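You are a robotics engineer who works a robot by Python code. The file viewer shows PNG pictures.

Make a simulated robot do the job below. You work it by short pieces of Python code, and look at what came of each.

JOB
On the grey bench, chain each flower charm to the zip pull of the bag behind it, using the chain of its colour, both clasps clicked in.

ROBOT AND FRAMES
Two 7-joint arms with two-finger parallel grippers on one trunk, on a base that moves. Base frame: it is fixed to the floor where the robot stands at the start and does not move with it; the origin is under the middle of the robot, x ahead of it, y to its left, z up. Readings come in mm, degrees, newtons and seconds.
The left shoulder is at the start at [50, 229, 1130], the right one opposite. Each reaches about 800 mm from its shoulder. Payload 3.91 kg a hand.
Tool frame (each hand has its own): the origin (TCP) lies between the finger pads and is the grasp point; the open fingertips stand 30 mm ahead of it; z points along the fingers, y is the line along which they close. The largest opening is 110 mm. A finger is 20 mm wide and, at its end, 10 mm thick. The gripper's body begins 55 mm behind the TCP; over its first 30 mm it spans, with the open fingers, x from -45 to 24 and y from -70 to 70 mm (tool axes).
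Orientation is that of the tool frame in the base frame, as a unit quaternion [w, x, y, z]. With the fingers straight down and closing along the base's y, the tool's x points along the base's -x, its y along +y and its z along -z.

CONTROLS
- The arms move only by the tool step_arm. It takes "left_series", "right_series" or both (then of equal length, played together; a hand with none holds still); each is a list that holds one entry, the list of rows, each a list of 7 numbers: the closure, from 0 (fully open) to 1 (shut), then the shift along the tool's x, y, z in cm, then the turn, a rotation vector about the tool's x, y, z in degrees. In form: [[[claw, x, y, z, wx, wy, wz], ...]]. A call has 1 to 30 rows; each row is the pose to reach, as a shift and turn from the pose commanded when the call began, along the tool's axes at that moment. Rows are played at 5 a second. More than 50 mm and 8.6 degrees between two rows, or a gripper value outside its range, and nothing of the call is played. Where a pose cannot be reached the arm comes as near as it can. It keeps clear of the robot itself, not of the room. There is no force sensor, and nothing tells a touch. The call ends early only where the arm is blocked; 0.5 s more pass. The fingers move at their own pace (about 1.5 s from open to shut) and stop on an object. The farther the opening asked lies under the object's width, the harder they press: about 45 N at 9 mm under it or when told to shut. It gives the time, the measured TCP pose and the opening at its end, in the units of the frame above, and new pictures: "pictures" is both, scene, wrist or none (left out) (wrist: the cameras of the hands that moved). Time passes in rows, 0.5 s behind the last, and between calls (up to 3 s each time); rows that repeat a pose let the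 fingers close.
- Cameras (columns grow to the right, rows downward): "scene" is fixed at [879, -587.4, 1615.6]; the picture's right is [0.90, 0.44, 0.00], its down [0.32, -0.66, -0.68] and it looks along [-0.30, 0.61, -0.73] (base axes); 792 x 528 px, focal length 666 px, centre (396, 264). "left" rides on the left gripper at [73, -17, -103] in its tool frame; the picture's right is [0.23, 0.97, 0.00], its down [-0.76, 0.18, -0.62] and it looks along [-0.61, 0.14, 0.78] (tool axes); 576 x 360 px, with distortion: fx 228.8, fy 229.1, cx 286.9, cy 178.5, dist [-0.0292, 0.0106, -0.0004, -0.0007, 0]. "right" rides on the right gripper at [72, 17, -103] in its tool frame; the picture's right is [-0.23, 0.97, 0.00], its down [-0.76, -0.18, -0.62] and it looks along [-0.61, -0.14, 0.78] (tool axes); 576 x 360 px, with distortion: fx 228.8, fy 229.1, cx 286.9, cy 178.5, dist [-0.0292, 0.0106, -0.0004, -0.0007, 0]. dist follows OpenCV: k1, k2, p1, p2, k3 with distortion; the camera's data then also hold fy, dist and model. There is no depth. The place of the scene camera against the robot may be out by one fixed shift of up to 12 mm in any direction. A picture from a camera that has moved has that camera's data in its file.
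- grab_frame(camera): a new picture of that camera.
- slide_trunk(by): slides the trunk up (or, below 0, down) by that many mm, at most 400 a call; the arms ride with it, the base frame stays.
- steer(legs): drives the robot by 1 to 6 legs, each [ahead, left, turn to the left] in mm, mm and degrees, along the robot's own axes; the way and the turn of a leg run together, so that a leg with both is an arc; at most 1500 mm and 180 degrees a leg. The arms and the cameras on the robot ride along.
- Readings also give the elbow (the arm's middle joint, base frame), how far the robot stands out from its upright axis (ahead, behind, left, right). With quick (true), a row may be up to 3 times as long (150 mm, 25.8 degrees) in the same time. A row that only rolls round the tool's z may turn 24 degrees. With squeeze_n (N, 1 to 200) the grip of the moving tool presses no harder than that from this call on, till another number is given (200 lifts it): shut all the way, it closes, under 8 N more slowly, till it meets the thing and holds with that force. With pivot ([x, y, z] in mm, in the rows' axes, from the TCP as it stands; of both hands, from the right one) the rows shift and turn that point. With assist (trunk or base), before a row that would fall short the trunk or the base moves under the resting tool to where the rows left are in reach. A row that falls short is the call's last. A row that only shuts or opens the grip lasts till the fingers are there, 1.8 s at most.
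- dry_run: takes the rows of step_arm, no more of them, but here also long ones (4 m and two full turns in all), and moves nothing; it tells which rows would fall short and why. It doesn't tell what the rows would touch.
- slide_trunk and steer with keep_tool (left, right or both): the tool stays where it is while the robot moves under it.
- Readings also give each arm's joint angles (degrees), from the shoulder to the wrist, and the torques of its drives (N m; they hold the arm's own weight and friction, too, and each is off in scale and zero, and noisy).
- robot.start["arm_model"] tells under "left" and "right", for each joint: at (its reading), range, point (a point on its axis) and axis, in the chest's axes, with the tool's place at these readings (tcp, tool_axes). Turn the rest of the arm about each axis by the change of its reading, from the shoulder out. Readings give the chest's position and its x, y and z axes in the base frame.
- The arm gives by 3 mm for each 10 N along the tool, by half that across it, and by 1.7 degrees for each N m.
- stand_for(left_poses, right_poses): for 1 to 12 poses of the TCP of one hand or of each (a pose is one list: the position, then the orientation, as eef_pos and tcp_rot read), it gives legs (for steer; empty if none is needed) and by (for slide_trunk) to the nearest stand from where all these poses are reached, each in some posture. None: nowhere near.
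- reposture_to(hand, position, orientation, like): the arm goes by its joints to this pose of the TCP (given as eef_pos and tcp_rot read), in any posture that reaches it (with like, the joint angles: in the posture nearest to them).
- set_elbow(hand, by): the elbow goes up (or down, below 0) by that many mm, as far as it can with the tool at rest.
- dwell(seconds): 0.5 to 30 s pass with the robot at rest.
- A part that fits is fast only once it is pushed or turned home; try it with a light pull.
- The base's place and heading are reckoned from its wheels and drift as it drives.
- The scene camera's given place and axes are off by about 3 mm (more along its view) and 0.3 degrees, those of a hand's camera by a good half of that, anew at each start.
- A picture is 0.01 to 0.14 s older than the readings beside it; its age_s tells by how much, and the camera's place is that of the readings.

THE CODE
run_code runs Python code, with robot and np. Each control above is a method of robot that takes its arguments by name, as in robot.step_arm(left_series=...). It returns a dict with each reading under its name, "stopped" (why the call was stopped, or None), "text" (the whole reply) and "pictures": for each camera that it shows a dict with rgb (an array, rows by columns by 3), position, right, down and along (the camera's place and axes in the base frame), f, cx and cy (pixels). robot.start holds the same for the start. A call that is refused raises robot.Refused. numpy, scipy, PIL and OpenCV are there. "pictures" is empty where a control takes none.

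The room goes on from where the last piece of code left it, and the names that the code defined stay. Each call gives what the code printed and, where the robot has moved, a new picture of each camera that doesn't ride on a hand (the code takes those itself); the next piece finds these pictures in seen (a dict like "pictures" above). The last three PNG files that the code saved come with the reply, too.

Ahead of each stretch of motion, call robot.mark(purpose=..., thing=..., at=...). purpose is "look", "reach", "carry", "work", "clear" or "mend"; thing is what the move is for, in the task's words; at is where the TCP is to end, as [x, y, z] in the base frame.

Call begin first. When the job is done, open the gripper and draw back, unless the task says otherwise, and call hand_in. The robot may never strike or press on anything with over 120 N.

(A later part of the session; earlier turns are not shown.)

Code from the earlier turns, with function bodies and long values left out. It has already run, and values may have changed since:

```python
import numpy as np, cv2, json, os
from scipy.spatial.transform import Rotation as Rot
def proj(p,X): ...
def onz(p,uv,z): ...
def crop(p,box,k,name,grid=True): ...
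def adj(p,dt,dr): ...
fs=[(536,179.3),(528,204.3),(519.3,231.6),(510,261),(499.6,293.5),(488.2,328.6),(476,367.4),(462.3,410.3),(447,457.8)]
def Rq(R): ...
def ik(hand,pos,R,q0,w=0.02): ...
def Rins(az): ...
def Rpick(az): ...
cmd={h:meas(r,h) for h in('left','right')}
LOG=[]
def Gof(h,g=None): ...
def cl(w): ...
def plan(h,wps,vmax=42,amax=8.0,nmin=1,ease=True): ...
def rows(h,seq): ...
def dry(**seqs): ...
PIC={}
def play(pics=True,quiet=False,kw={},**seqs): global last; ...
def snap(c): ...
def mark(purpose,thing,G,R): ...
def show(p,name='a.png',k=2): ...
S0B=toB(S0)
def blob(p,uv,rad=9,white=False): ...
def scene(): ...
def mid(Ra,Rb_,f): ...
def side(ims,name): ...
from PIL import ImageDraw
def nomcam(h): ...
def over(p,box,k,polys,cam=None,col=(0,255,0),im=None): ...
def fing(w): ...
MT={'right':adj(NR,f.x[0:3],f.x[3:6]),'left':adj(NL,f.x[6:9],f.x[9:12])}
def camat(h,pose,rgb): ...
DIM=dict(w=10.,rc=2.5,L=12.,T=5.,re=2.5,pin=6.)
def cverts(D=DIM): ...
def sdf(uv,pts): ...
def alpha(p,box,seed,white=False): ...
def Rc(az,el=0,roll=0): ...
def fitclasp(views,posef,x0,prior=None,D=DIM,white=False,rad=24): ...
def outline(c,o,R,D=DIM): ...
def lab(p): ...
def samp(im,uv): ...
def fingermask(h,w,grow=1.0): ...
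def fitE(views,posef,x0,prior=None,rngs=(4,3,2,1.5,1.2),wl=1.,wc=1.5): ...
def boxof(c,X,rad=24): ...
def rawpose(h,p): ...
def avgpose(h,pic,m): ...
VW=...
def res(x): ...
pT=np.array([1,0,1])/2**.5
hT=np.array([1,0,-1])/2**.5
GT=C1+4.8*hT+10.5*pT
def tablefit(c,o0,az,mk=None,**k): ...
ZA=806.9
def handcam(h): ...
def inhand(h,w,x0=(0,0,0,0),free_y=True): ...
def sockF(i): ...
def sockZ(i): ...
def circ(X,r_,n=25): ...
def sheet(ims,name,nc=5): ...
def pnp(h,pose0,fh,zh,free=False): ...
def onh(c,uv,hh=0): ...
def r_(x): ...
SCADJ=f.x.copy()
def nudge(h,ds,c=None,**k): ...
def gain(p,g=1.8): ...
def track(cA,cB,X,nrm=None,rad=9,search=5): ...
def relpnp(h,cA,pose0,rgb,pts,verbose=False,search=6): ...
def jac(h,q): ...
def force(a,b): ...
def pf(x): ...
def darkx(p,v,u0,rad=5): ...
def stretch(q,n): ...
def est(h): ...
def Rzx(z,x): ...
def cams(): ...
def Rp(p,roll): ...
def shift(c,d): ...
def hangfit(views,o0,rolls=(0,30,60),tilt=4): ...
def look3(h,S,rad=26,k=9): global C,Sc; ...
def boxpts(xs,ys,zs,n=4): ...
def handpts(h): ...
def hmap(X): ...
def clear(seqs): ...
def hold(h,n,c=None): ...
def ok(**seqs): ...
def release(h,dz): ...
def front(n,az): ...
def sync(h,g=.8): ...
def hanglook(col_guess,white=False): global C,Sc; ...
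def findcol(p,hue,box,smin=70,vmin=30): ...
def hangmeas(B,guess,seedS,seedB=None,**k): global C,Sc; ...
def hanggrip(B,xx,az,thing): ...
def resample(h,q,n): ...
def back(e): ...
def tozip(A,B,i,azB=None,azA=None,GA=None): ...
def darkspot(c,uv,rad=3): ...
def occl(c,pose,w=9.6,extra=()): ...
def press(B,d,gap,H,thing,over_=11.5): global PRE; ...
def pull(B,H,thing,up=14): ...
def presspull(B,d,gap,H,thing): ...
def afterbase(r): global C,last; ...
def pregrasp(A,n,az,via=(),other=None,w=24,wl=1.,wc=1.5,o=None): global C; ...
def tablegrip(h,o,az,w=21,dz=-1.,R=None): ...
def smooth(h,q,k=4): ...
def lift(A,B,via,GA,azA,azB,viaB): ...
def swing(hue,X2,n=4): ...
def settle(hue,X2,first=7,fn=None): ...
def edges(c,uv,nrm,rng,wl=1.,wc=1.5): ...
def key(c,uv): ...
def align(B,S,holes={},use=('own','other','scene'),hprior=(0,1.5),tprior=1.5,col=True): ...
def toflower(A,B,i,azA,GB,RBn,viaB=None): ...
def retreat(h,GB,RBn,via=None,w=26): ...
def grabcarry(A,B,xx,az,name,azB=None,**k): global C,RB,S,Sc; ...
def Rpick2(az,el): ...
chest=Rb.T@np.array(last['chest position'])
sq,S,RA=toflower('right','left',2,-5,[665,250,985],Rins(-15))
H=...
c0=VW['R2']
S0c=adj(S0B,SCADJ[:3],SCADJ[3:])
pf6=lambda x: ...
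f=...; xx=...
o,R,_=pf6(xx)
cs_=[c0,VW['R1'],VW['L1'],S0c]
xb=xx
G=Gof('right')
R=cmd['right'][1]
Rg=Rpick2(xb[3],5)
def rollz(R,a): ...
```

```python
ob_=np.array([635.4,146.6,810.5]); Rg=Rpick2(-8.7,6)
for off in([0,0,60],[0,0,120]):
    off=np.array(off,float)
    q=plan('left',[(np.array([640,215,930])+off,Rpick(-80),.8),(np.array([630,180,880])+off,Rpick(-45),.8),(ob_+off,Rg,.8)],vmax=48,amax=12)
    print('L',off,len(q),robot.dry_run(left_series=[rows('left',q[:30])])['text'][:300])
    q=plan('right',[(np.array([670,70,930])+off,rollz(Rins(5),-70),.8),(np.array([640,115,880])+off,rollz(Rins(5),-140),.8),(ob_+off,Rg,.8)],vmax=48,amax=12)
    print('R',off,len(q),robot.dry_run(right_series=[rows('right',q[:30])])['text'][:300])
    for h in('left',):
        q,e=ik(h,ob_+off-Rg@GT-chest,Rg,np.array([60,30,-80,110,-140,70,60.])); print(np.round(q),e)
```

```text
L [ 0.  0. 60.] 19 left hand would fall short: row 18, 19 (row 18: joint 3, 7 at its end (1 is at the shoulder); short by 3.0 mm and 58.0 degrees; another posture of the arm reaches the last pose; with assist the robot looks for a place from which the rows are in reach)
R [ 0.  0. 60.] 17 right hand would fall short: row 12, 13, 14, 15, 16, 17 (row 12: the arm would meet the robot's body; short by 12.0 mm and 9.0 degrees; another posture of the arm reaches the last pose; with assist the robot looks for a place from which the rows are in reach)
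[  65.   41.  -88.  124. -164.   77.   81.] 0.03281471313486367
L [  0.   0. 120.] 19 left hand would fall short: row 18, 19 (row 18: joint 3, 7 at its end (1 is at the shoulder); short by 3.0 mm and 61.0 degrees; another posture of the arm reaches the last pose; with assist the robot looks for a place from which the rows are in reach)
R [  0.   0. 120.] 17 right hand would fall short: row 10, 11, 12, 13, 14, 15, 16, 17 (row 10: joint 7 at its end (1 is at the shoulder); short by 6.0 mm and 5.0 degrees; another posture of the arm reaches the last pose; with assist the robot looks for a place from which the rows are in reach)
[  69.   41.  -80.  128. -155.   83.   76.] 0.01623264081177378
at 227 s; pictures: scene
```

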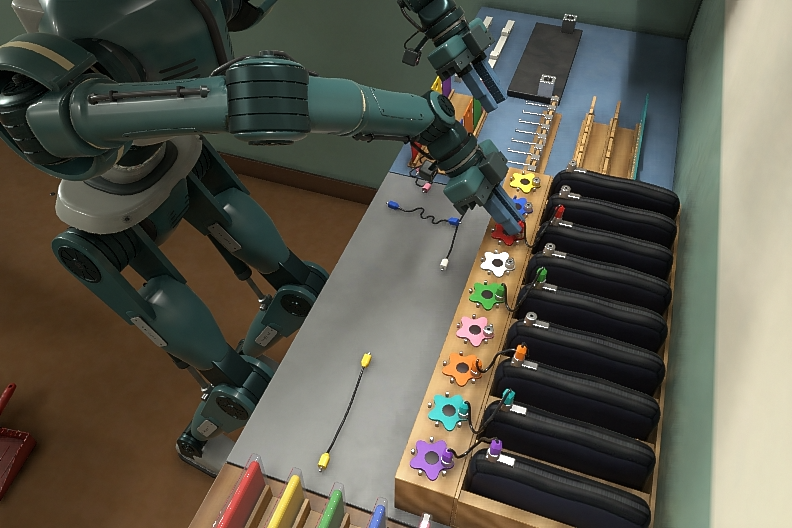

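```python
mark("clear","red clasp in the flower",[690,70,935],Rins(-5))
release('right',-2.6)
Rk=Rc(-8.7,12); Rv=Rzx(-Rk[:,2],-Rk[:,0]); Gv=ob_-8*Rk[:,0]+6*Rv[:,2]
G=Gof('right');R=cmd['right'][1]
q=plan('right',[(G-R[:,2]*20+[0,0,3],R,cl(21)),([665,105,915],mid(R,Rv,.7),cl(22)),(Gv-24*Rv[:,2],Rv,cl(22))],vmax=30)
if ok(right=q):
    mark("reach","blue chain's clasp on the white chain",Gv,Rv); r=play(right=q); C=cams(); c=C['right']
    xx,f=fitE([(c,fingermask('right',22))],pf6,list(ob_)+[-8.7,12,0],prior=lambda x:np.array([(x[2]-810.5)/.5,(x[4]-12)/3,x[5]/5]),rngs=(4,3,2,1.5,1.2)); print(xx,f.cost)
    o,R_,_=pf6(xx); over(c,boxof(c,o-8*R_[:,0],32),8,outline(c,o,R_)).save('a.png'); show(c,'b.png')
```

```text
{'right': 9} every row is in reach {'right': (32, 0), 'hands': (15, 8)}
at 228 s; pictures: scene
```

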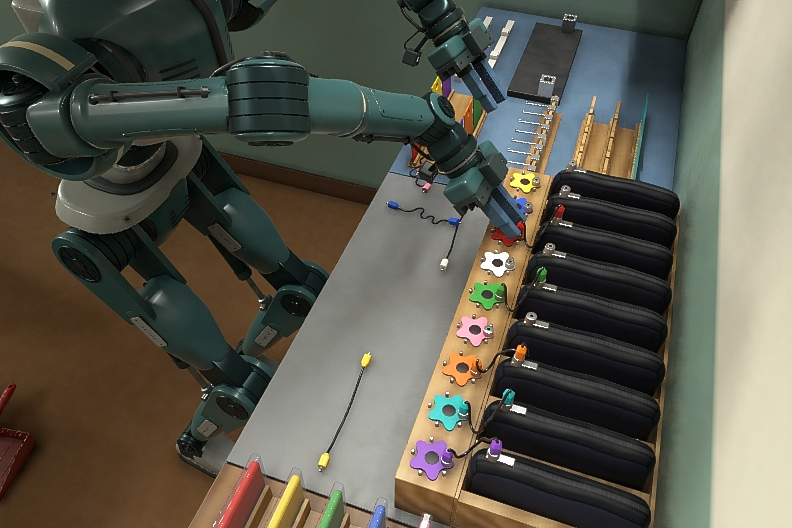

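```python
ql=plan('left',[([585,275,965],Rpick(-90),cl(24))],vmax=30)
q=hold('right',3)+q
if ok(right=q,left=ql):
    mark("reach","blue chain's clasp on the white chain",Gv,Rv); r=play(right=q,left=ql); C=cams(); c=C['right']
    xx,f=fitE([(c,fingermask('right',22))],pf6,list(ob_)+[-8.7,12,0],prior=lambda x:np.array([(x[2]-810.5)/.5,(x[4]-12)/3,x[5]/5]),rngs=(4,3,2,1.5,1.2)); print(xx,f.cost)
    o,R_,_=pf6(xx); over(c,boxof(c,o-8*R_[:,0],32),8,outline(c,o,R_)).save('a.png'); show(PIC['left'],'b.png')
```

```text
{'right': 12, 'left': 18} every row is in reach {'left': (63, 17), 'right': (1, 0), 'hands': (27, 9)}
at 228 s; pictures: scene
```

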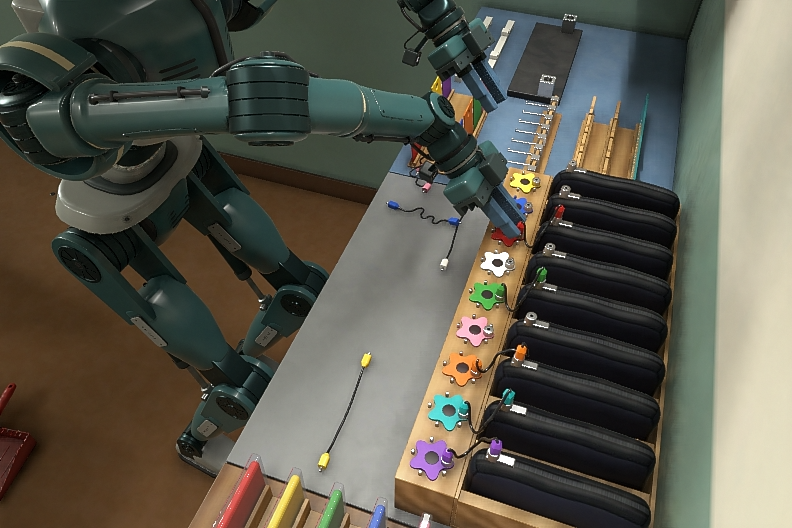

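```python
q=plan('right',[(G-R[:,2]*20+[0,0,3],R,cl(21)),([665,95,915],mid(R,Rv,.7),cl(22)),(Gv-24*Rv[:,2],Rv,cl(22))],vmax=16,amax=4)
ql=plan('left',[([625,300,985],mid(cmd['left'][1],Rpick(-90),.5),cl(24)),([585,285,965],Rpick(-90),cl(24))],vmax=30)
if ok(right=q,left=ql):
    mark("reach","blue chain's clasp on the white chain",Gv,Rv); r=play(right=q,left=ql); C=cams(); c=C['right']
    xx,f=fitE([(c,fingermask('right',22))],pf6,list(ob_)+[-8.7,12,0],prior=lambda x:np.array([(x[2]-810.5)/.5,(x[4]-12)/3,x[5]/5]),rngs=(4,3,2,1.5,1.2)); print(xx,f.cost)
    o,R_,_=pf6(xx); over(c,boxof(c,o-8*R_[:,0],32),8,outline(c,o,R_)).save('a.png'); show(PIC['left'],'b.png')
```

```text
{'right': 16, 'left': 18} every row is in reach {'left': (63, 17), 'right': (26, 0), 'hands': (80, 11)}
#97 right t=232.0 G=[623.97 148.35 826.44] err=[-0.88 -1.46  1.2 ] rot=[0.1  0.17 0.11] w=21.4 q=[  96  -10 -115   69  -87   67  -92] elb=[ 484. -107. 1154.] chz=1134.0
#98 left t=232.0 G=[585. 285. 965.] err=[-0.62 -0.16 -0.98] rot=[-0.25 -0.07  0.03] w=23.1 q=[ 90  70 -91  97 -48  70 -72] elb=[ 309.  562. 1133.] chz=1134.0
[636.47 145.61 810.69 -12.26  12.15   2.24] 3.0152250672055407
at 232 s; pictures: scene, a.png, b.png
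```

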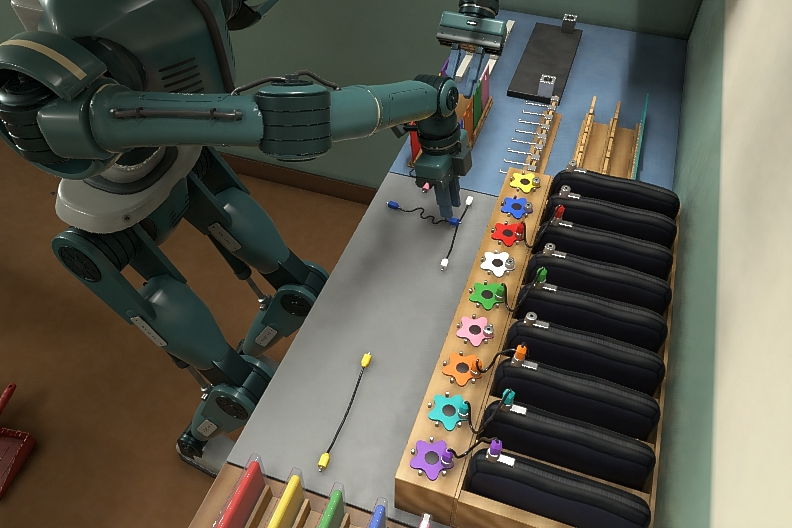

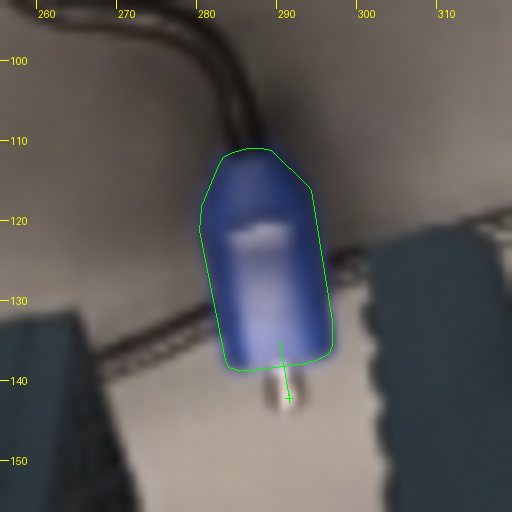

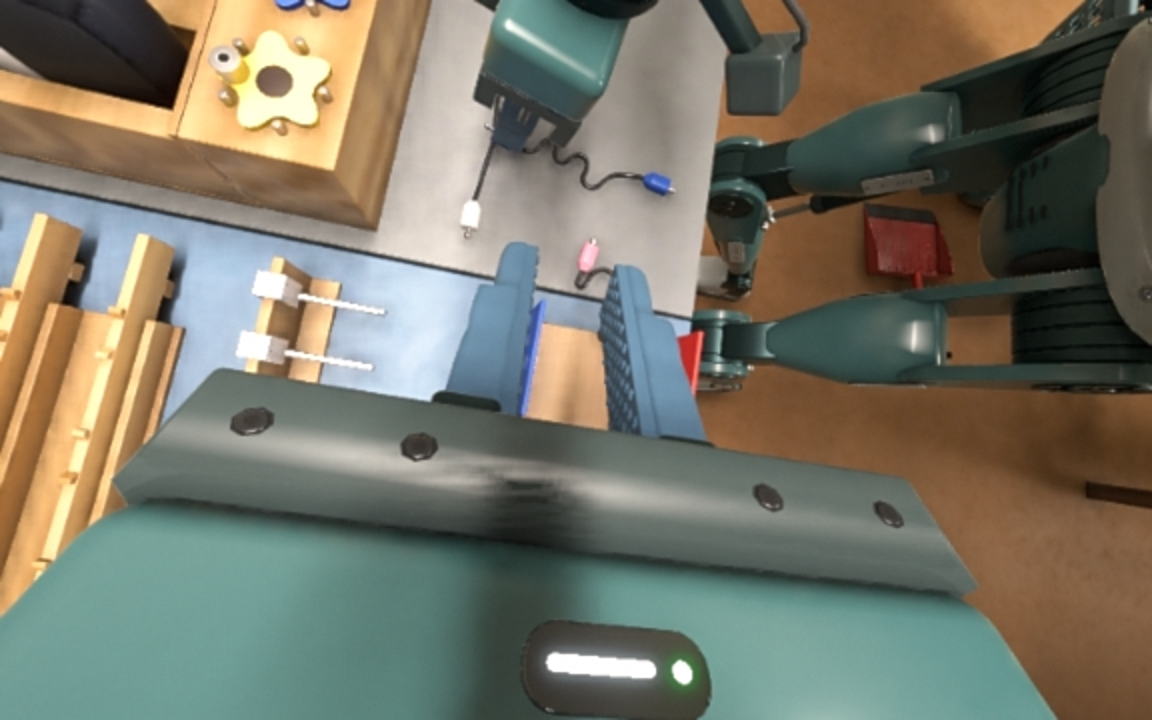

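```python
p,R_=est('right'); Gm=p+R_@GT; sync('right',.5); ob_=o+(Gof('right')-Gm)*[1,1,0]
Rk=Rc(-11,12); Rv=Rzx(-Rk[:,2],-Rk[:,0]); Gv=ob_-8.5*Rk[:,0]+6*Rv[:,2]
q=plan('right',[(Gv-8*Rv[:,2],Rv,cl(20)),(Gv,Rv,cl(20))],vmax=10); q+=[(q[-1][0],Rv,cl(6))]
r=play(right=q,pics=False)
if r['right_width']>8.3:
    Rk2=Rc(-85,0); Rv2=Rzx([0,0,-1],-Rk2[:,0]); o2=np.array([596,92,ZA+.4]); G2=o2-8.5*Rk2[:,0]+6*Rv2[:,2]
    q=plan('right',[(Gv+[-3,0,12],Rv,cl(6)),(G2+[2,5,12],mid(Rv,Rv2,.9),cl(6)),(G2,Rv2,cl(6))],vmax=14); q+=[(q[-1][0],Rv2,cl(6)),(q[-1][0],Rv2,cl(22))]
    if ok(right=q):
        mark("carry","blue clasp, laid clear of the white chain",G2,Rv2); r=play(right=q); show(PIC['right'],'b.png')
```

```text
#99 right t=233.6 G=[629.98 147.71 803.06] err=[-0.1   0.53  0.98] rot=[0.21 0.02 0.11] w=9.9 q=[  92  -12 -117   65  -88   66  -92] elb=[ 483. -102. 1135.] chz=1134.0
{'right': 14} every row is in reach {'right': (28, 11), 'hands': (66, 5)}
#100 right t=236.7 G=[595.26 100.47 801.3 ] err=[-0.66  0.06  0.47] rot=[ 0.    0.   -0.24] w=21.6 q=[  94   -1 -116   74  -78   66  -23] elb=[ 490. -156. 1145.] chz=1130.0
at 237 s; pictures: scene, b.png
```

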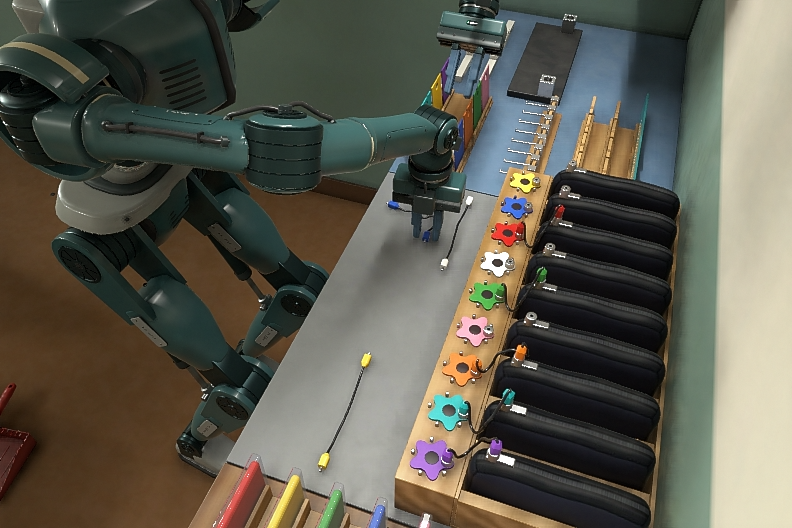

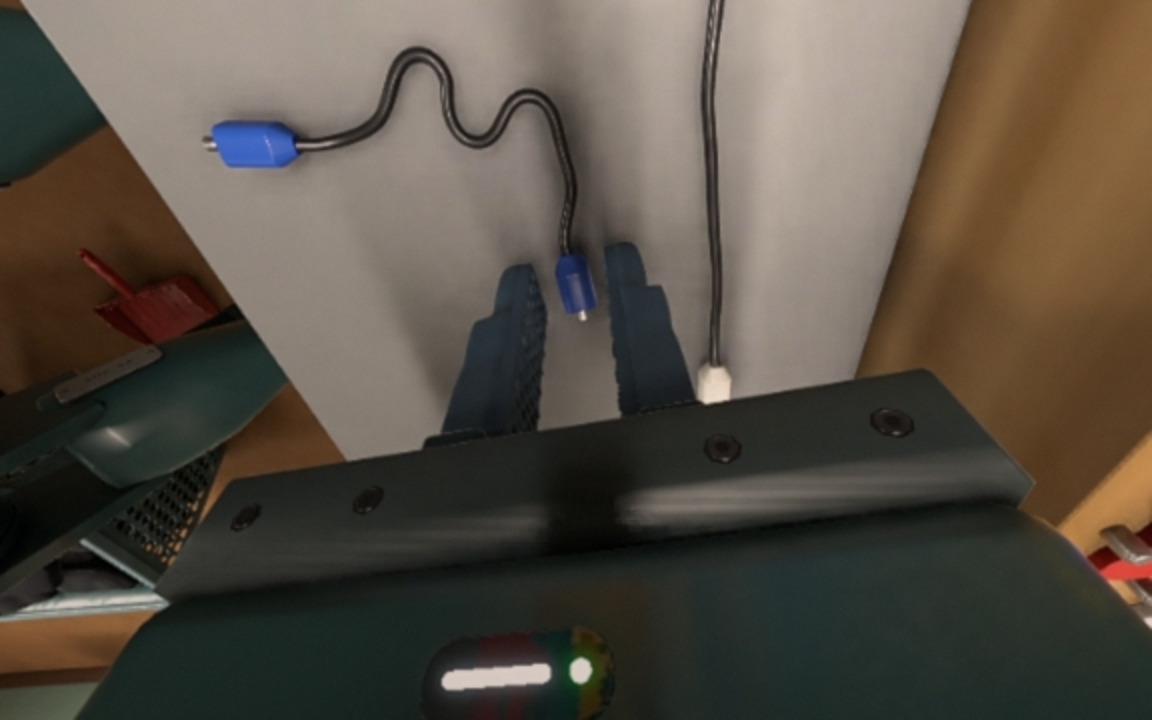

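```python
G=Gof('right');R=cmd['right'][1]
qr=plan('right',[(G+[0,0,24],R,cl(22)),([600,30,880],mid(R,Rins(8),.45),cl(24)),([605,-25,910],Rins(8),cl(26))],vmax=30)
Rg=Rpick(-85); ql=hold('left',4)+plan('left',[([588,180,905],Rg,cl(24)),(o2-5*Rc(-85)[:,0]+[0,0,20],Rg,cl(24))],vmax=24)
def pre2(A,o,az,name,sq,w=24,**k):
    global C
    if not ok(**sq): return None,None
    mark("reach",name+" chain's clasp",o,Rpick(az)); play(**sq); C=cams()
    o,az,cost=tablefit(C[A],o,az,fingermask(A,w),**k); print(o,az,cost)
    over(C[A],boxof(C[A],o-5*Rc(az)[:,0],30),7,outline(C[A],o,Rc(az))).save('a.png'); return o,az
o,az=pre2('left',o2*[1,1,0]+[0,0,ZA],-85,'blue',dict(left=ql,right=qr))
```

```text
{'left': 16, 'right': 15} every row is in reach {'left': (32, 8), 'right': (45, 0), 'hands': (92, 1)}
#101 left t=240.5 G=[595.56  96.98 827.3 ] err=[-0.64 -1.25  0.42] rot=[-0.14  0.08 -0.11] w=23.1 q=[  80   45 -103   99  -66   35  -50] elb=[ 409.  484. 1085.] chz=1132.4
#102 right t=240.5 G=[605. -25. 910.] err=[-1.75  1.63 -1.34] rot=[ 0.01  0.04 -0.07] w=25.8 q=[ 116   23 -130  128 -140   63  -64] elb=[ 450. -286. 1247.] chz=1132.4
[595.93  91.66 806.9 ] -85.44129436489543 1.7069418131641982
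at 241 s; pictures: scene, a.png
```

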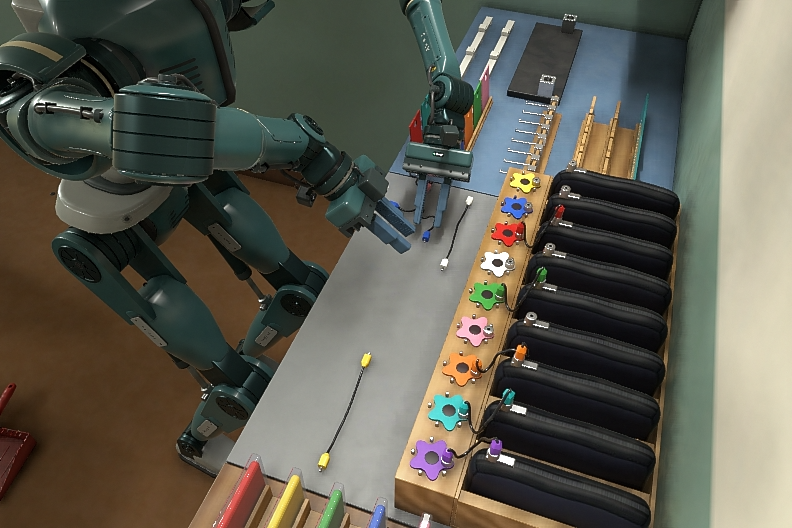

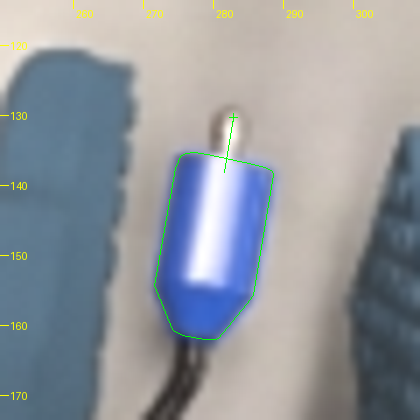

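```python
im=tablegrip('left',o,az,dz=-.5); im.resize((400,400)).save('b.png')
GA=[630,55,1060]
sq,X2=lift('left','right',[[575,110,890],[565,112,960],[590,90,1020]],GA,-75,5,[[592,30,905]])
if 9<LOG[-1]['w']<10.3 and ok(**sq):
    mark("carry","blue chain, lifted so its second clasp dangles",GA,Rpick(-75))
    r=play(**sq); hanglook(X2+[0,0,8]); uv=settle(112,X2,10); xx=hangmeas('right',X2+[0,0,8],uv)
```

```text
#103 left t=242.2 G=[596.22  92.07 806.4 ] err=[ 0.75 -1.25 -0.98] rot=[-0.04  0.13  0.23] w=9.7 q=[  77   43 -103   97  -66   34  -52] elb=[ 415.  475. 1072.] chz=1132.4
in hand [ 0.34 -0.07 -0.65 -0.22] 3.165057768161559 z 805.4189774311113
{'left': 15, 'right': 15} every row is in reach {'left': (21, 0), 'right': (110, 14), 'hands': (83, 12)}
#104 left t=245.6 G=[ 630.   55. 1060.] err=[1.1  0.94 1.32] rot=[-0.16  0.18  0.22] w=9.7 q=[106  40 -96 101 -64  49 -19] elb=[ 426.  461. 1201.] chz=1133.8
#105 right t=245.6 G=[588.05  74.56 897.6 ] err=[-1.32  1.61 -0.54] rot=[-0.08 -0.03  0.13] w=25.8 q=[ 109    3 -121  116 -131   73  -58] elb=[ 477. -185. 1225.] chz=1133.8
257.0 [442.52 204.44] 0.0
centre [625.25  75.22 906.83] [0.6, 0.6]
fit [625.1   75.29 898.74   1.09  -3.45  33.22] 17.04474207814789
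at 257 s; pictures: scene, b.png, a.png
```

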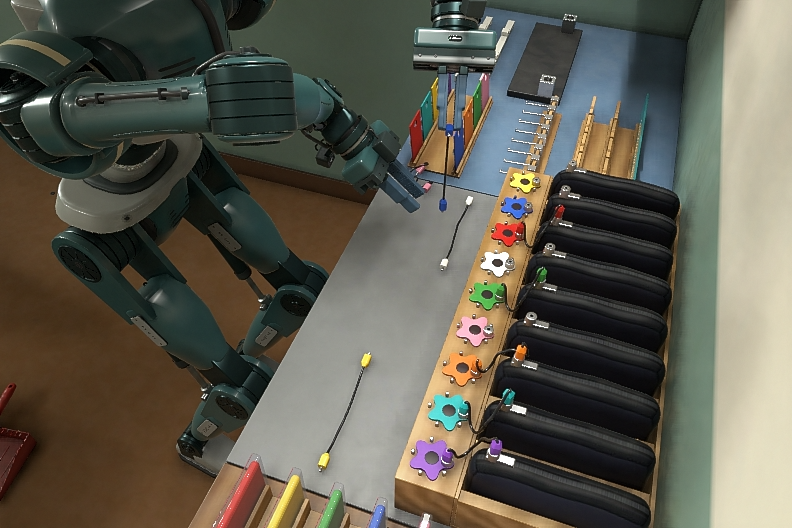

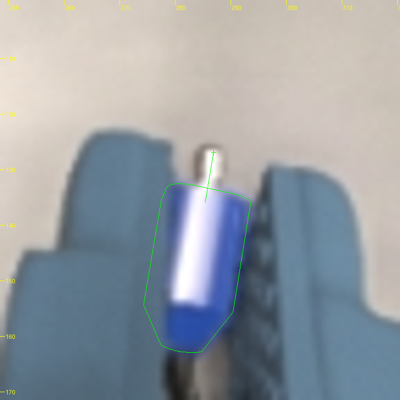

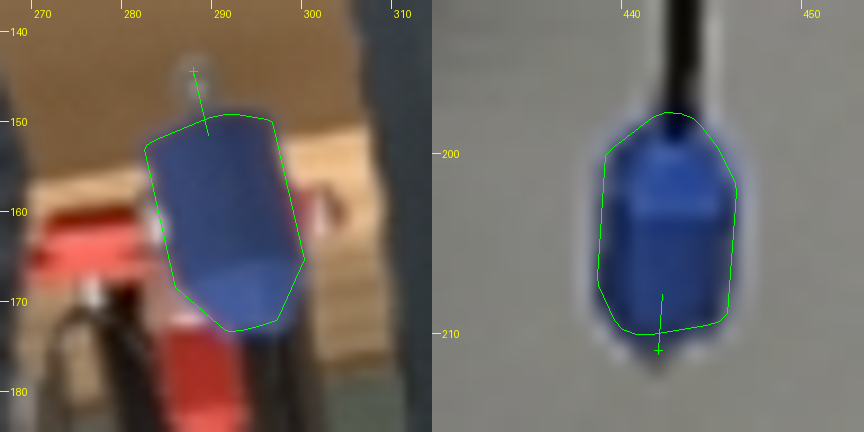

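```python
d,gap,H=grabcarry('left','right',xx,27,'blue',azB=15)
```

```text
{'right': 7} every row is in reach {'right': (110, 0), 'hands': (65, 4)}
#106 right t=259.1 G=[625.34  75.83 898.74] err=[ 1.36  0.81 -2.08] rot=[-0.03  0.06 -0.3 ] w=9.5 q=[ 112   13 -128  115 -140   48  -76] elb=[ 468. -234. 1234.] chz=1131.7
in hand [-1.55 -0.05 -3.97  1.41] 4.4828874070155305
span [135. 121. 110. 103.  98.  93.  91.  92.  98. 106. 109.]
{'left': 11, 'right': 11} every row is in reach {'left': (99, 10), 'right': (15, 10), 'hands': (26, 7)}
#107 left t=261.8 G=[ 768.67  208.64 1012.4 ] err=[ 0.1  -0.97  0.22] rot=[-0.14 -0.02  0.15] w=9.7 q=[ 95  40 -91  65 -53  63 -53] elb=[ 435.  461. 1153.] chz=1131.3
#108 right t=261.8 G=[800.67 128.64 961.9 ] err=[ 0.19 -0.48  0.56] rot=[0.2  0.09 0.05] w=9.5 q=[ 108   -4 -122   64 -102   42 -112] elb=[ 478. -144. 1217.] chz=1131.3
holes {'own': array([285.24, 116.54]), 'other': array([282.81,  72.76]), 'scene': array([565.5, 187.3])} H-S [ 1.34  1.61 -0.54]
fit p,y,h,tilt [ 0.5   0.34  0.38 -0.63 -0.25] sd [0.1  0.11 0.27 1.18] ball-hole [-1.88 -1.97 10.44] face gap 15.6
at 263 s; pictures: scene, b.png, a.png
```

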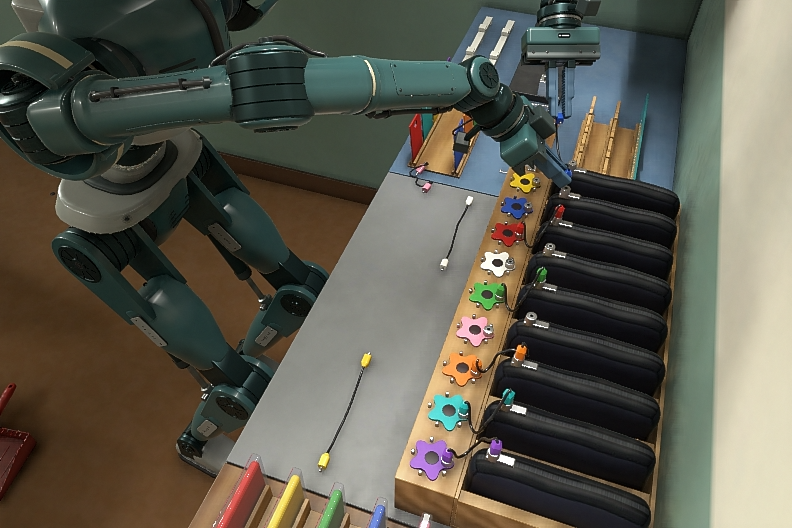

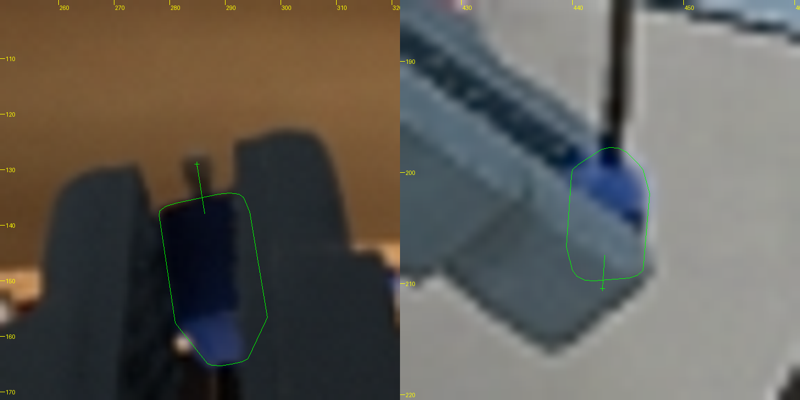

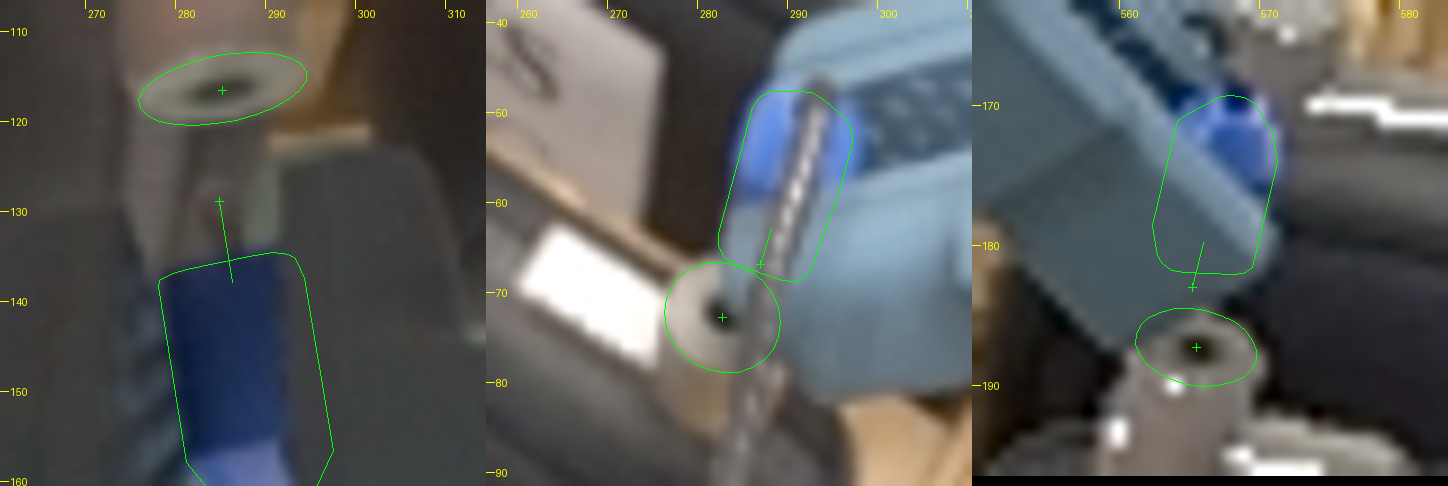

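```python
e=presspull('right',d*[1,1,0]+[0,-.1,0],gap-.3,H,"blue clasp in the zip pull")
```

```text
#109 right t=264.4 G=[802.55 130.51 935.06] err=[ 0.71  0.07 12.3 ] rot=[ 0.6  -1.02  0.19] w=9.5 q=[ 106   -5 -124   63 -106   41 -109] elb=[ 479. -137. 1205.] chz=1133.2
force [-4.79 -0.12 18.99] face-hole [1.2  0.67 1.67]
#110 right t=265.4 G=[802.55 130.51 949.06] err=[ 0.42  0.21 -0.9 ] rot=[ 0.04 -0.03 -0.15] w=9.5 q=[ 106   -5 -124   63 -102   41 -111] elb=[ 480. -137. 1212.] chz=1131.9
force [ 0.5   0.85 -0.49] face-hole [0.61 0.05 2.31]
at 265 s; pictures: scene, a.png
```

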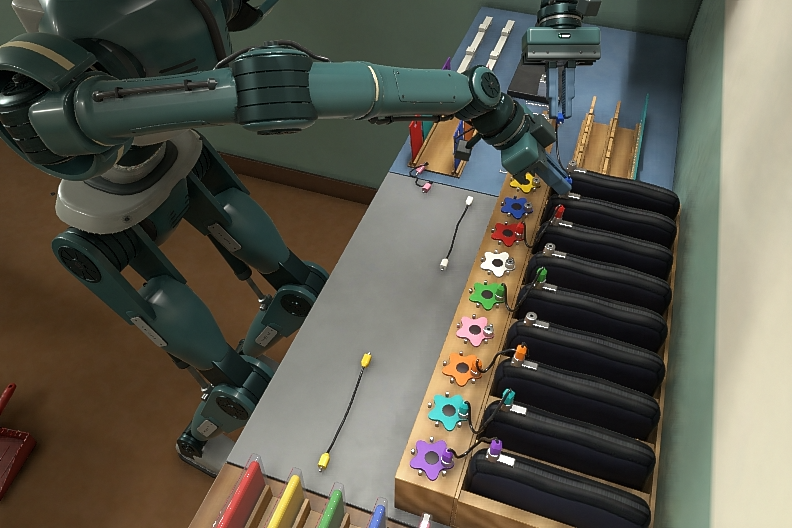

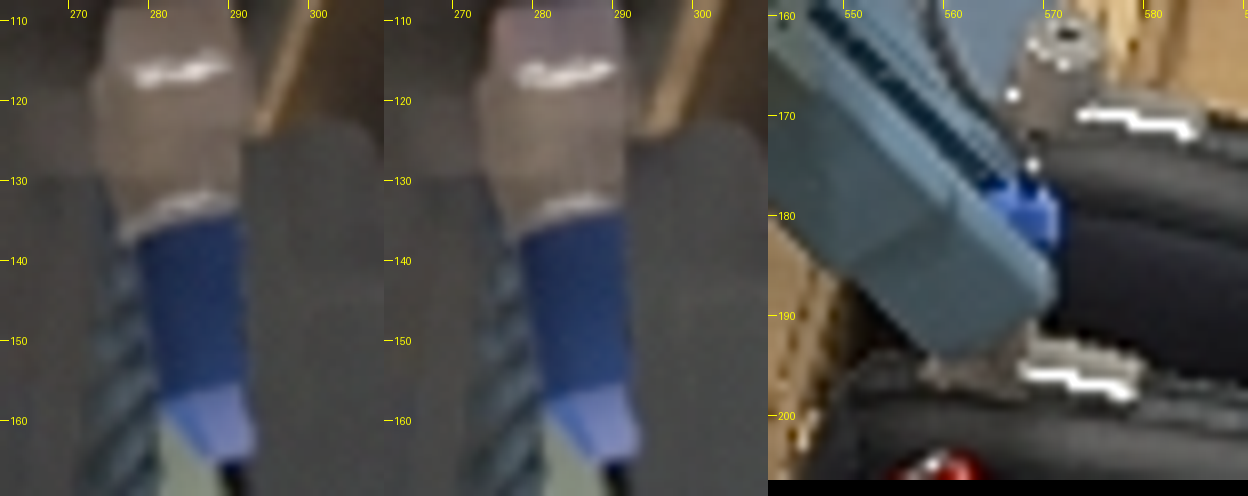

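```python
side([crop(gain(LOG[k]['pic'],1.6),(268,108,300,146),14,None) for k in(66,109,110)],'a.png')
for k in(66,67,109,110):
    im=LOG[k]['pic']['rgb'].astype(float); col=im[108:145,283:287].mean(1); L=col.mean(1); 
    print(k,'highlight',108+ (lambda w:(w*np.arange(len(w))).sum()/w.sum())(np.clip(L[:14]-.8*L[:14].max(),0,None)),np.round(L[19:31]))
```

```text
66 highlight 115.0 [ 82.  82.  78.  94. 142. 105.  54.  44.  47.  48.  48.  48.]
67 highlight 115.0 [ 81.  80.  78. 101. 150.  89.  50.  46.  48.  49.  49.  49.]
109 highlight 116.62981841350748 [ 62.  62.  60.  58.  61.  91. 110.  79.  55.  31.  26.  26.]
110 highlight 117.0 [ 70.  69.  67.  64.  64.  84. 117.  86.  53.  33.  29.  30.]
at 265 s; pictures: a.png
```

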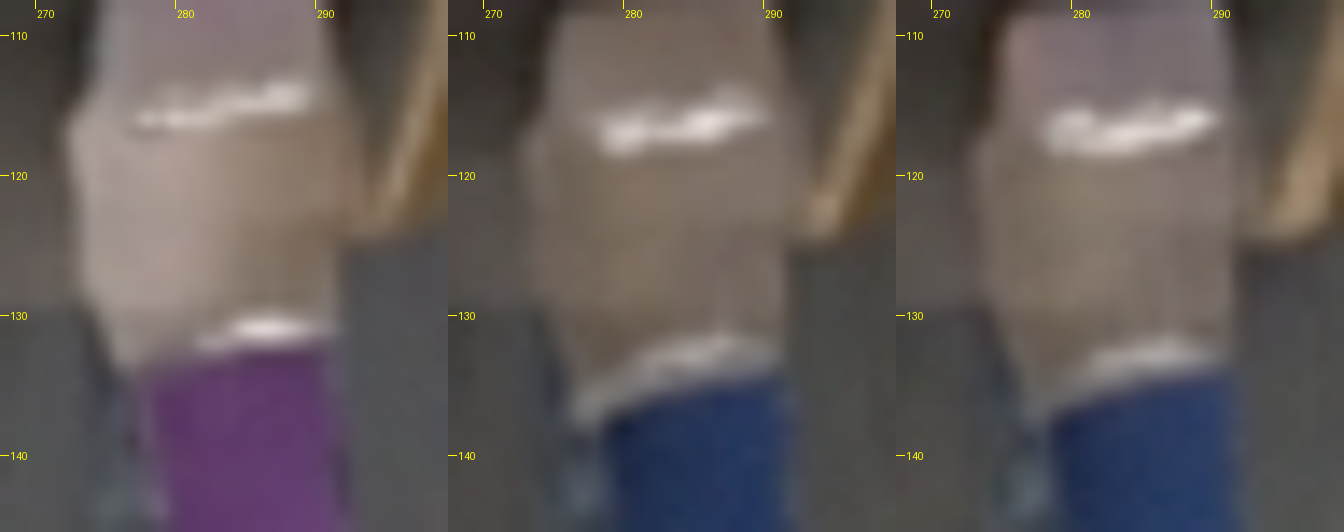

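```python
mark("work","press the blue clasp fully home in the zip pull",H,cmd['right'][1])
r=nudge('right',[[0,0,-1.3],[0,0,-1.3]],c=[1.,cl(16)],pics=False,quiet=True)
r=nudge('right',[[0,0,2.2],[0,0,2.2],[0,0,2.2]],c=[cl(16),cl(16),1.]); k0=len(LOG)-1
r=nudge('right',[[0,0,-4],[0,0,-9],[0,0,-13]]); print(force(k0,-1)[0])
r=nudge('right',[[0,0,7],[0,0,13],[0,0,16]]); print(force(k0,-1)[0])
def prof(k):
    L=LOG[k]['pic']['rgb'].astype(float)[108:165,283:287].mean((1,2)); w=np.clip(L[:12]-.8*L[:12].max(),0,None); return round(108+(w*np.arange(12)).sum()/w.sum(),1),np.round(L[16:30])
for k in(k0,k0+1,k0+2): print(prof(k))
S_=scene(); side([crop(gain(LOG[k]['pic'],1.6),(268,106,300,162),9,None) for k in(109,k0+1,k0+2)]+[crop(gain(S_,1.3),boxof(S_,H+[0,0,6],24),10,None)],'a.png')
```

```text
#112 right t=267.0 G=[802.55 130.51 949.96] err=[ 0.19 -0.06  0.5 ] rot=[0.14 0.23 0.14] w=9.4 q=[ 107   -5 -124   63 -102   41 -111] elb=[ 477. -139. 1208.] chz=1132.1
#113 right t=268.1 G=[802.55 130.51 936.96] err=[-0.92 -0.03 12.3 ] rot=[ 0.5  -1.34 -0.13] w=9.4 q=[ 106   -5 -125   64 -105   40 -108] elb=[ 477. -137. 1207.] chz=1132.2
[-0.75 -0.43 16.31]
#114 right t=268.9 G=[802.55 130.51 952.96] err=[ 0.75 -0.43 -1.1 ] rot=[ 0.09  0.12 -0.01] w=9.4 q=[ 107   -5 -124   63 -102   41 -112] elb=[ 478. -139. 1208.] chz=1131.8
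[ 2.03  0.39 -1.85]
(np.float64(112.3), array([61., 59., 56., 65., 96., 90., 56., 32., 27., 27., 26., 26., 26., 26.]))
(np.float64(113.2), array([ 72.,  69.,  68.,  67.,  75., 113., 118.,  58.,  26.,  27.,  28.,  28.,  28.,  28.]))
(np.float64(112.6), array([ 71.,  69.,  68.,  64.,  85., 138.,  98.,  43.,  28.,  30.,  31.,  31.,  30.,  30.]))
at 269 s; pictures: scene, a.png
```

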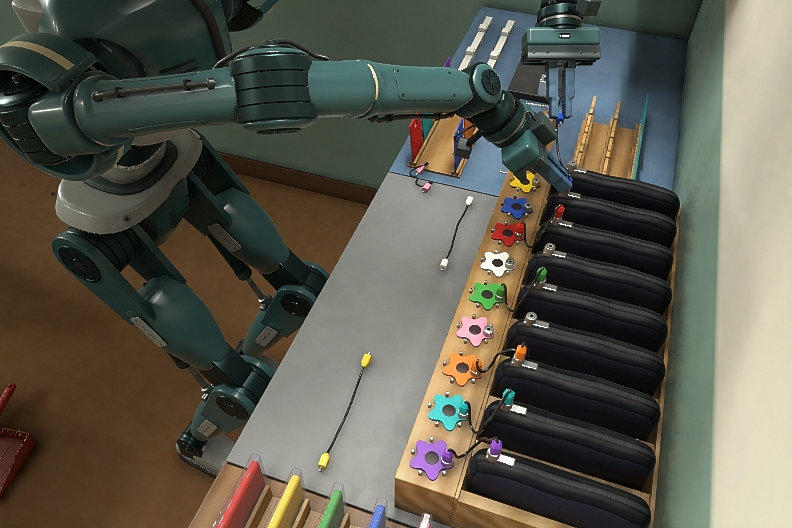

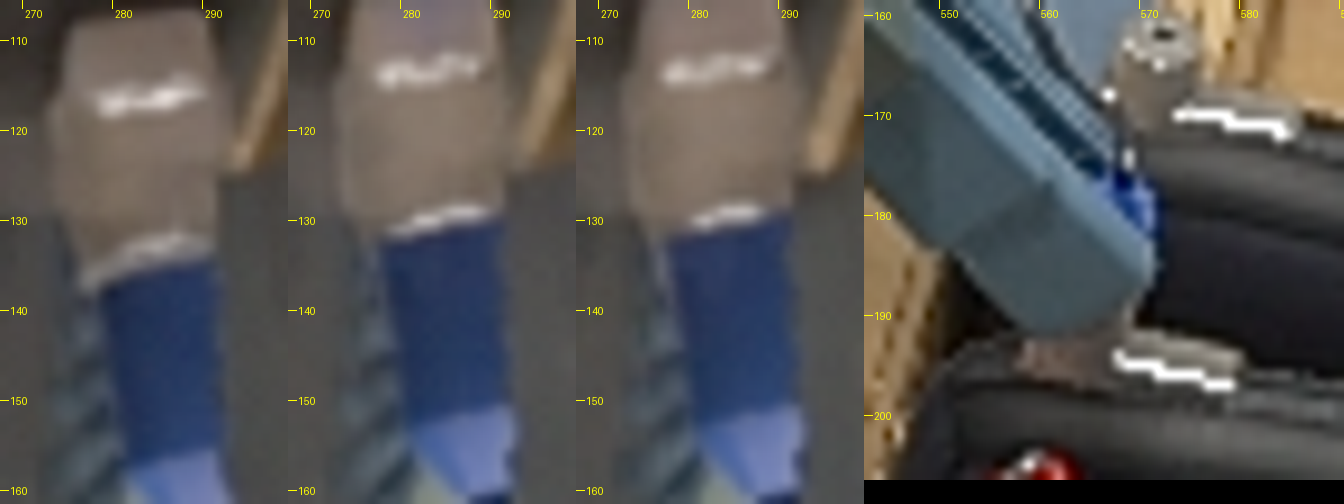

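```python
ks=[21,32,50,89,66,113,7,37,55,94,71,109]
ims=[]
for k in ks:
    im=crop(gain(LOG[k]['pic'],1.7),(274,122,298,142),11,None); ImageDraw.Draw(im).text((200,200),str(k),fill=(255,255,255)); ims.append(im)
sheet(ims,'a.png',6)
```

```text
at 269 s; pictures: a.png
```

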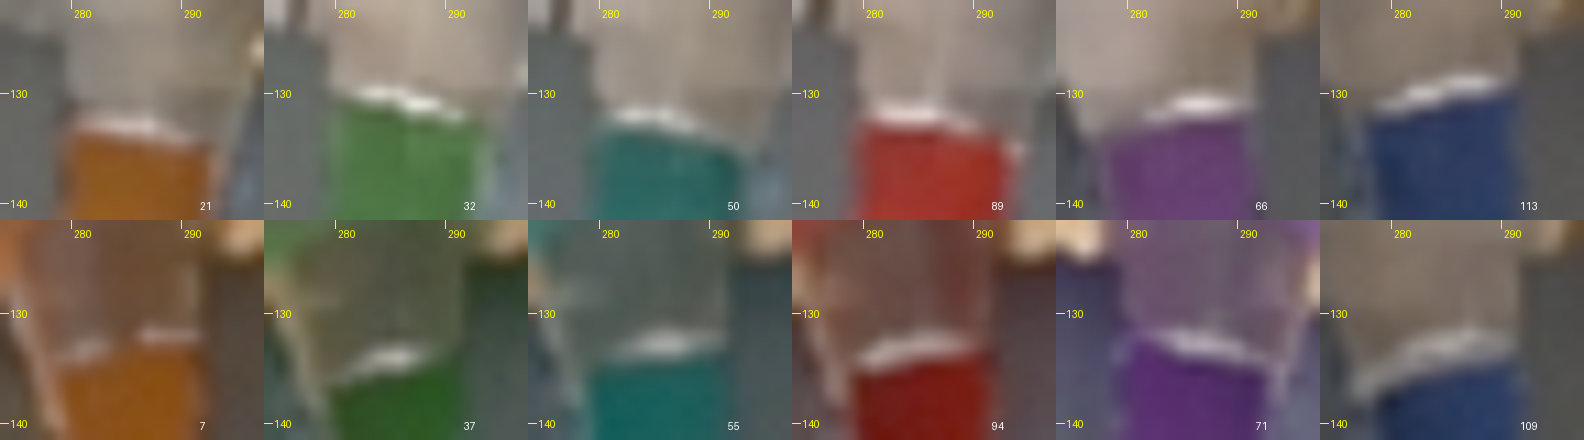

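```python
def seat(k,pic=None,h=None):
    L=LOG[k]; h=h or L['h']; im=(pic or L['pic'])['rgb'].astype(float)
    t=np.arange(-19,6,.05); out=[]
    for y in(-1.2,0,1.2):
        X=GT+np.outer(t,pT)+5.1*hT+[0,y-(1 if h=='right' else -1)*.6,0]; out.append(samp(im,proj(MT[h],X)))
    V=np.mean(out,0); I=V.mean(1); m=(t>-2.5)&(t<4); j=np.where(m)[0][I[m].argmax()]; w=np.clip(I-(I[j]-.35*(I[j]-I[m].min())),0,None)*(np.abs(t-t[j])<1.5); rim=(w*t).sum()/w.sum()
    g=np.linalg.norm(V[16:]-V[:-16],axis=1); tg=t[8:-8]; m=(tg>-16)&(tg<-10.5); j=np.where(m)[0][g[m].argmax()]; w=np.clip(g-.7*g[j],0,None)*(np.abs(tg-tg[j])<1.); sh=(w*tg).sum()/w.sum()
    return round(rim,2),round(sh,2),round(rim-sh,2)
for n,kk in dict(orZ=(21,22),grZ=(32,33),teZ=(50,51),reZ=(89,90),puZ=(66,67),blZ_first=(109,110),blZ=(113,114),orF=(7,8),grF=(37,38),teF=(55,56),reF=(94,95),puF=(71,72)).items(): print(n,[seat(k) for k in kk])
```

```text
orZ [(np.float64(0.68), np.float64(-13.61), np.float64(14.29)), (np.float64(0.94), np.float64(-13.62), np.float64(14.56))]
grZ [(np.float64(2.27), np.float64(-11.99), np.float64(14.25)), (np.float64(2.33), np.float64(-12.0), np.float64(14.33))]
teZ [(np.float64(1.21), np.float64(-13.86), np.float64(15.07)), (np.float64(1.25), np.float64(-13.8), np.float64(15.05))]
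reZ [(np.float64(1.37), np.float64(-13.78), np.float64(15.15)), (np.float64(1.85), np.float64(-13.81), np.float64(15.66))]
puZ [(np.float64(1.95), np.float64(-13.41), np.float64(15.36)), (np.float64(2.11), np.float64(-13.37), np.float64(15.48))]
blZ_first [(np.float64(0.86), np.float64(-14.65), np.float64(15.51)), (np.float64(0.75), np.float64(-14.67), np.float64(15.42))]
blZ [(np.float64(3.08), np.float64(-11.62), np.float64(14.69)), (np.float64(3.29), np.float64(-11.61), np.float64(14.9))]
orF [(np.float64(1.05), np.float64(-13.15), np.float64(14.2)), (np.float64(1.13), np.float64(-13.13), np.float64(14.26))]
grF [(np.float64(0.02), np.float64(-13.96), np.float64(13.97)), (np.float64(0.07), np.float64(-13.96), np.float64(14.03))]
teF [(np.float64(0.84), np.float64(-13.98), np.float64(14.82)), (np.float64(0.88), np.float64(-13.9), np.float64(14.78))]
reF [(np.float64(0.79), np.float64(-13.2), np.float64(13.99)), (np.float64(0.87), np.float64(-13.22), np.float64(14.08))]
puF [(np.float64(0.9), np.float64(-13.24), np.float64(14.15)), (np.float64(0.89), np.float64(-13.15), np.float64(14.04))]
at 269 s; pictures: none, as the robot has not moved
```

```python
print([tuple(map(float,seat(k))) for k in(110,112,113,114)])
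sheet([crop(gain(LOG[k]['pic'],1.7),(268,106,300,160),9,None) for k in(110,112,113,114)],'a.png',4)
```

```text
[(0.75, -14.67, 15.42), (3.93, -11.6, 15.53), (3.08, -11.62, 14.69), (3.29, -11.61, 14.9)]
at 269 s; pictures: a.png
```

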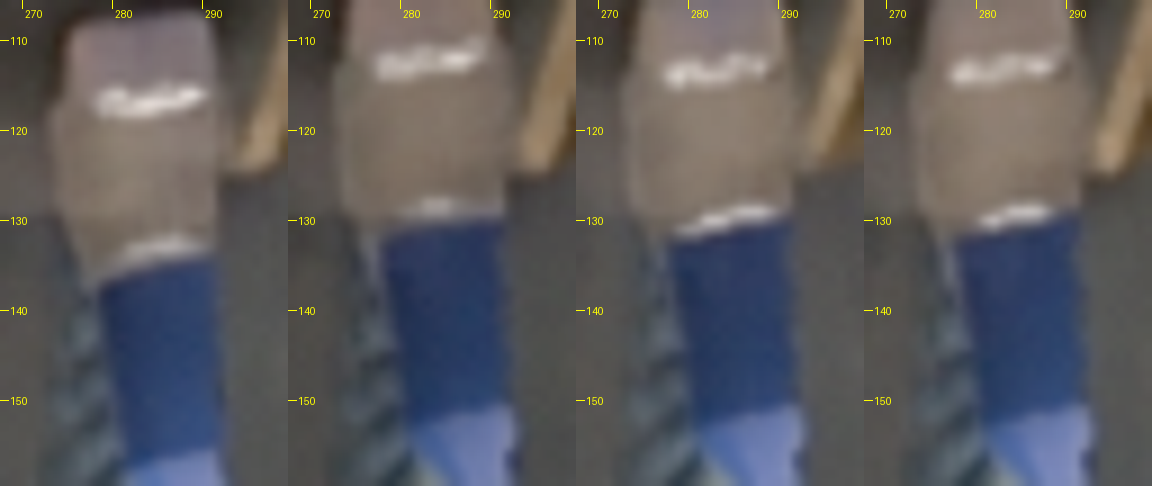

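```python
def profile(k):
    L=LOG[k]; h=L['h']; im=L['pic']['rgb'].astype(float); t=np.arange(-19,16,.05)
    V=np.mean([samp(im,proj(MT[h],GT+np.outer(t,pT)+5.1*hT+[0,y-(1 if h=='right' else -1)*.6,0])) for y in(-2,-1,0,1,2)],0); return t,V
def seat2(k):
    t,V=profile(k); I=V.mean(1); rim,sh,_=seat(k)
    m=(t>8)&(t<15.5); j=np.where(m)[0][I[m].argmax()]; w=np.clip(I-(I[j]-.5*(I[j]-np.median(I[m]))),0,None)*(np.abs(t-t[j])<1.8); sl=(w*t).sum()/w.sum()
    ch=np.linalg.norm(cv2.cvtColor((V[None]/255).astype(np.float32),cv2.COLOR_RGB2Lab)[0][:,1:]-cv2.cvtColor((V[None]/255).astype(np.float32),cv2.COLOR_RGB2Lab)[0][(t>sh+3)&(t<sh+9),1:].mean(0),axis=1)
    top=np.median(ch[(t>rim+2)&(t<rim+6)]); e=t[(t>sh+9)&(ch>top/2)][0]
    return [round(float(v),2) for v in(rim-sh,sl-sh,sl-rim,e-sh)]
for n,kk in dict(orZ=(21,22),grZ=(32,33),teZ=(50,51),reZ=(89,90),puZ=(66,67),blZ_first=(109,110,112),blZ=(113,114)).items(): print(n,[seat2(k) for k in kk])
```

```text
orZ [[14.29, 25.07, 10.78, 13.21], [14.56, 25.26, 10.7, 13.52]]
grZ [[14.26, 25.37, 11.11, 13.44], [14.33, 25.41, 11.08, 13.5]]
teZ [[15.07, 26.17, 11.1, 14.21], [15.05, 26.03, 10.98, 14.35]]
reZ [[15.15, 26.11, 10.96, 14.03], [15.66, 26.58, 10.92, 14.11]]
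puZ [[15.36, 26.11, 10.75, 14.26], [15.48, 26.31, 10.83, 14.37]]
blZ_first [[15.51, 26.49, 10.98, 14.1], [15.42, 26.3, 10.88, 14.12], [15.53, 26.44, 10.91, 14.35]]
blZ [[14.7, 25.71, 11.01, 13.92], [14.9, 25.88, 10.98, 14.06]]
at 269 s; pictures: none, as the robot has not moved
```

```python
mark("work","press the blue clasp fully home in the zip pull",H,cmd['right'][1])
r=nudge('right',[[0,0,-7],[0,0,-14],[0,0,-20],[0,0,-24]]); print(force(k0,-1)[0],seat2(len(LOG)-1))
r=nudge('right',[[0,0,10],[0,0,19],[0,0,24]]); print(force(k0,-1)[0],seat2(len(LOG)-1))
sheet([crop(gain(LOG[k]['pic'],1.7),(268,106,300,160),9,None) for k in(113,len(LOG)-2,len(LOG)-1)],'a.png',4)
```

```text
#115 right t=269.9 G=[802.55 130.51 928.96] err=[ 0.72  0.17 20.5 ] rot=[ 0.74 -1.84 -0.04] w=9.4 q=[ 106   -5 -125   63 -106   40 -108] elb=[ 481. -135. 1205.] chz=1132.3
[-5.9  -2.87 28.76] [14.6, 25.59, 10.99, 13.73]
#116 right t=270.9 G=[802.55 130.51 952.96] err=[1.3 0.  0.8] rot=[0.14 0.23 0.14] w=9.4 q=[ 107   -5 -123   62 -102   42 -112] elb=[ 480. -139. 1208.] chz=1130.9
[ 3.    0.69 -2.16] [14.94, 25.88, 10.94, 14.1]
at 271 s; pictures: scene, a.png
```

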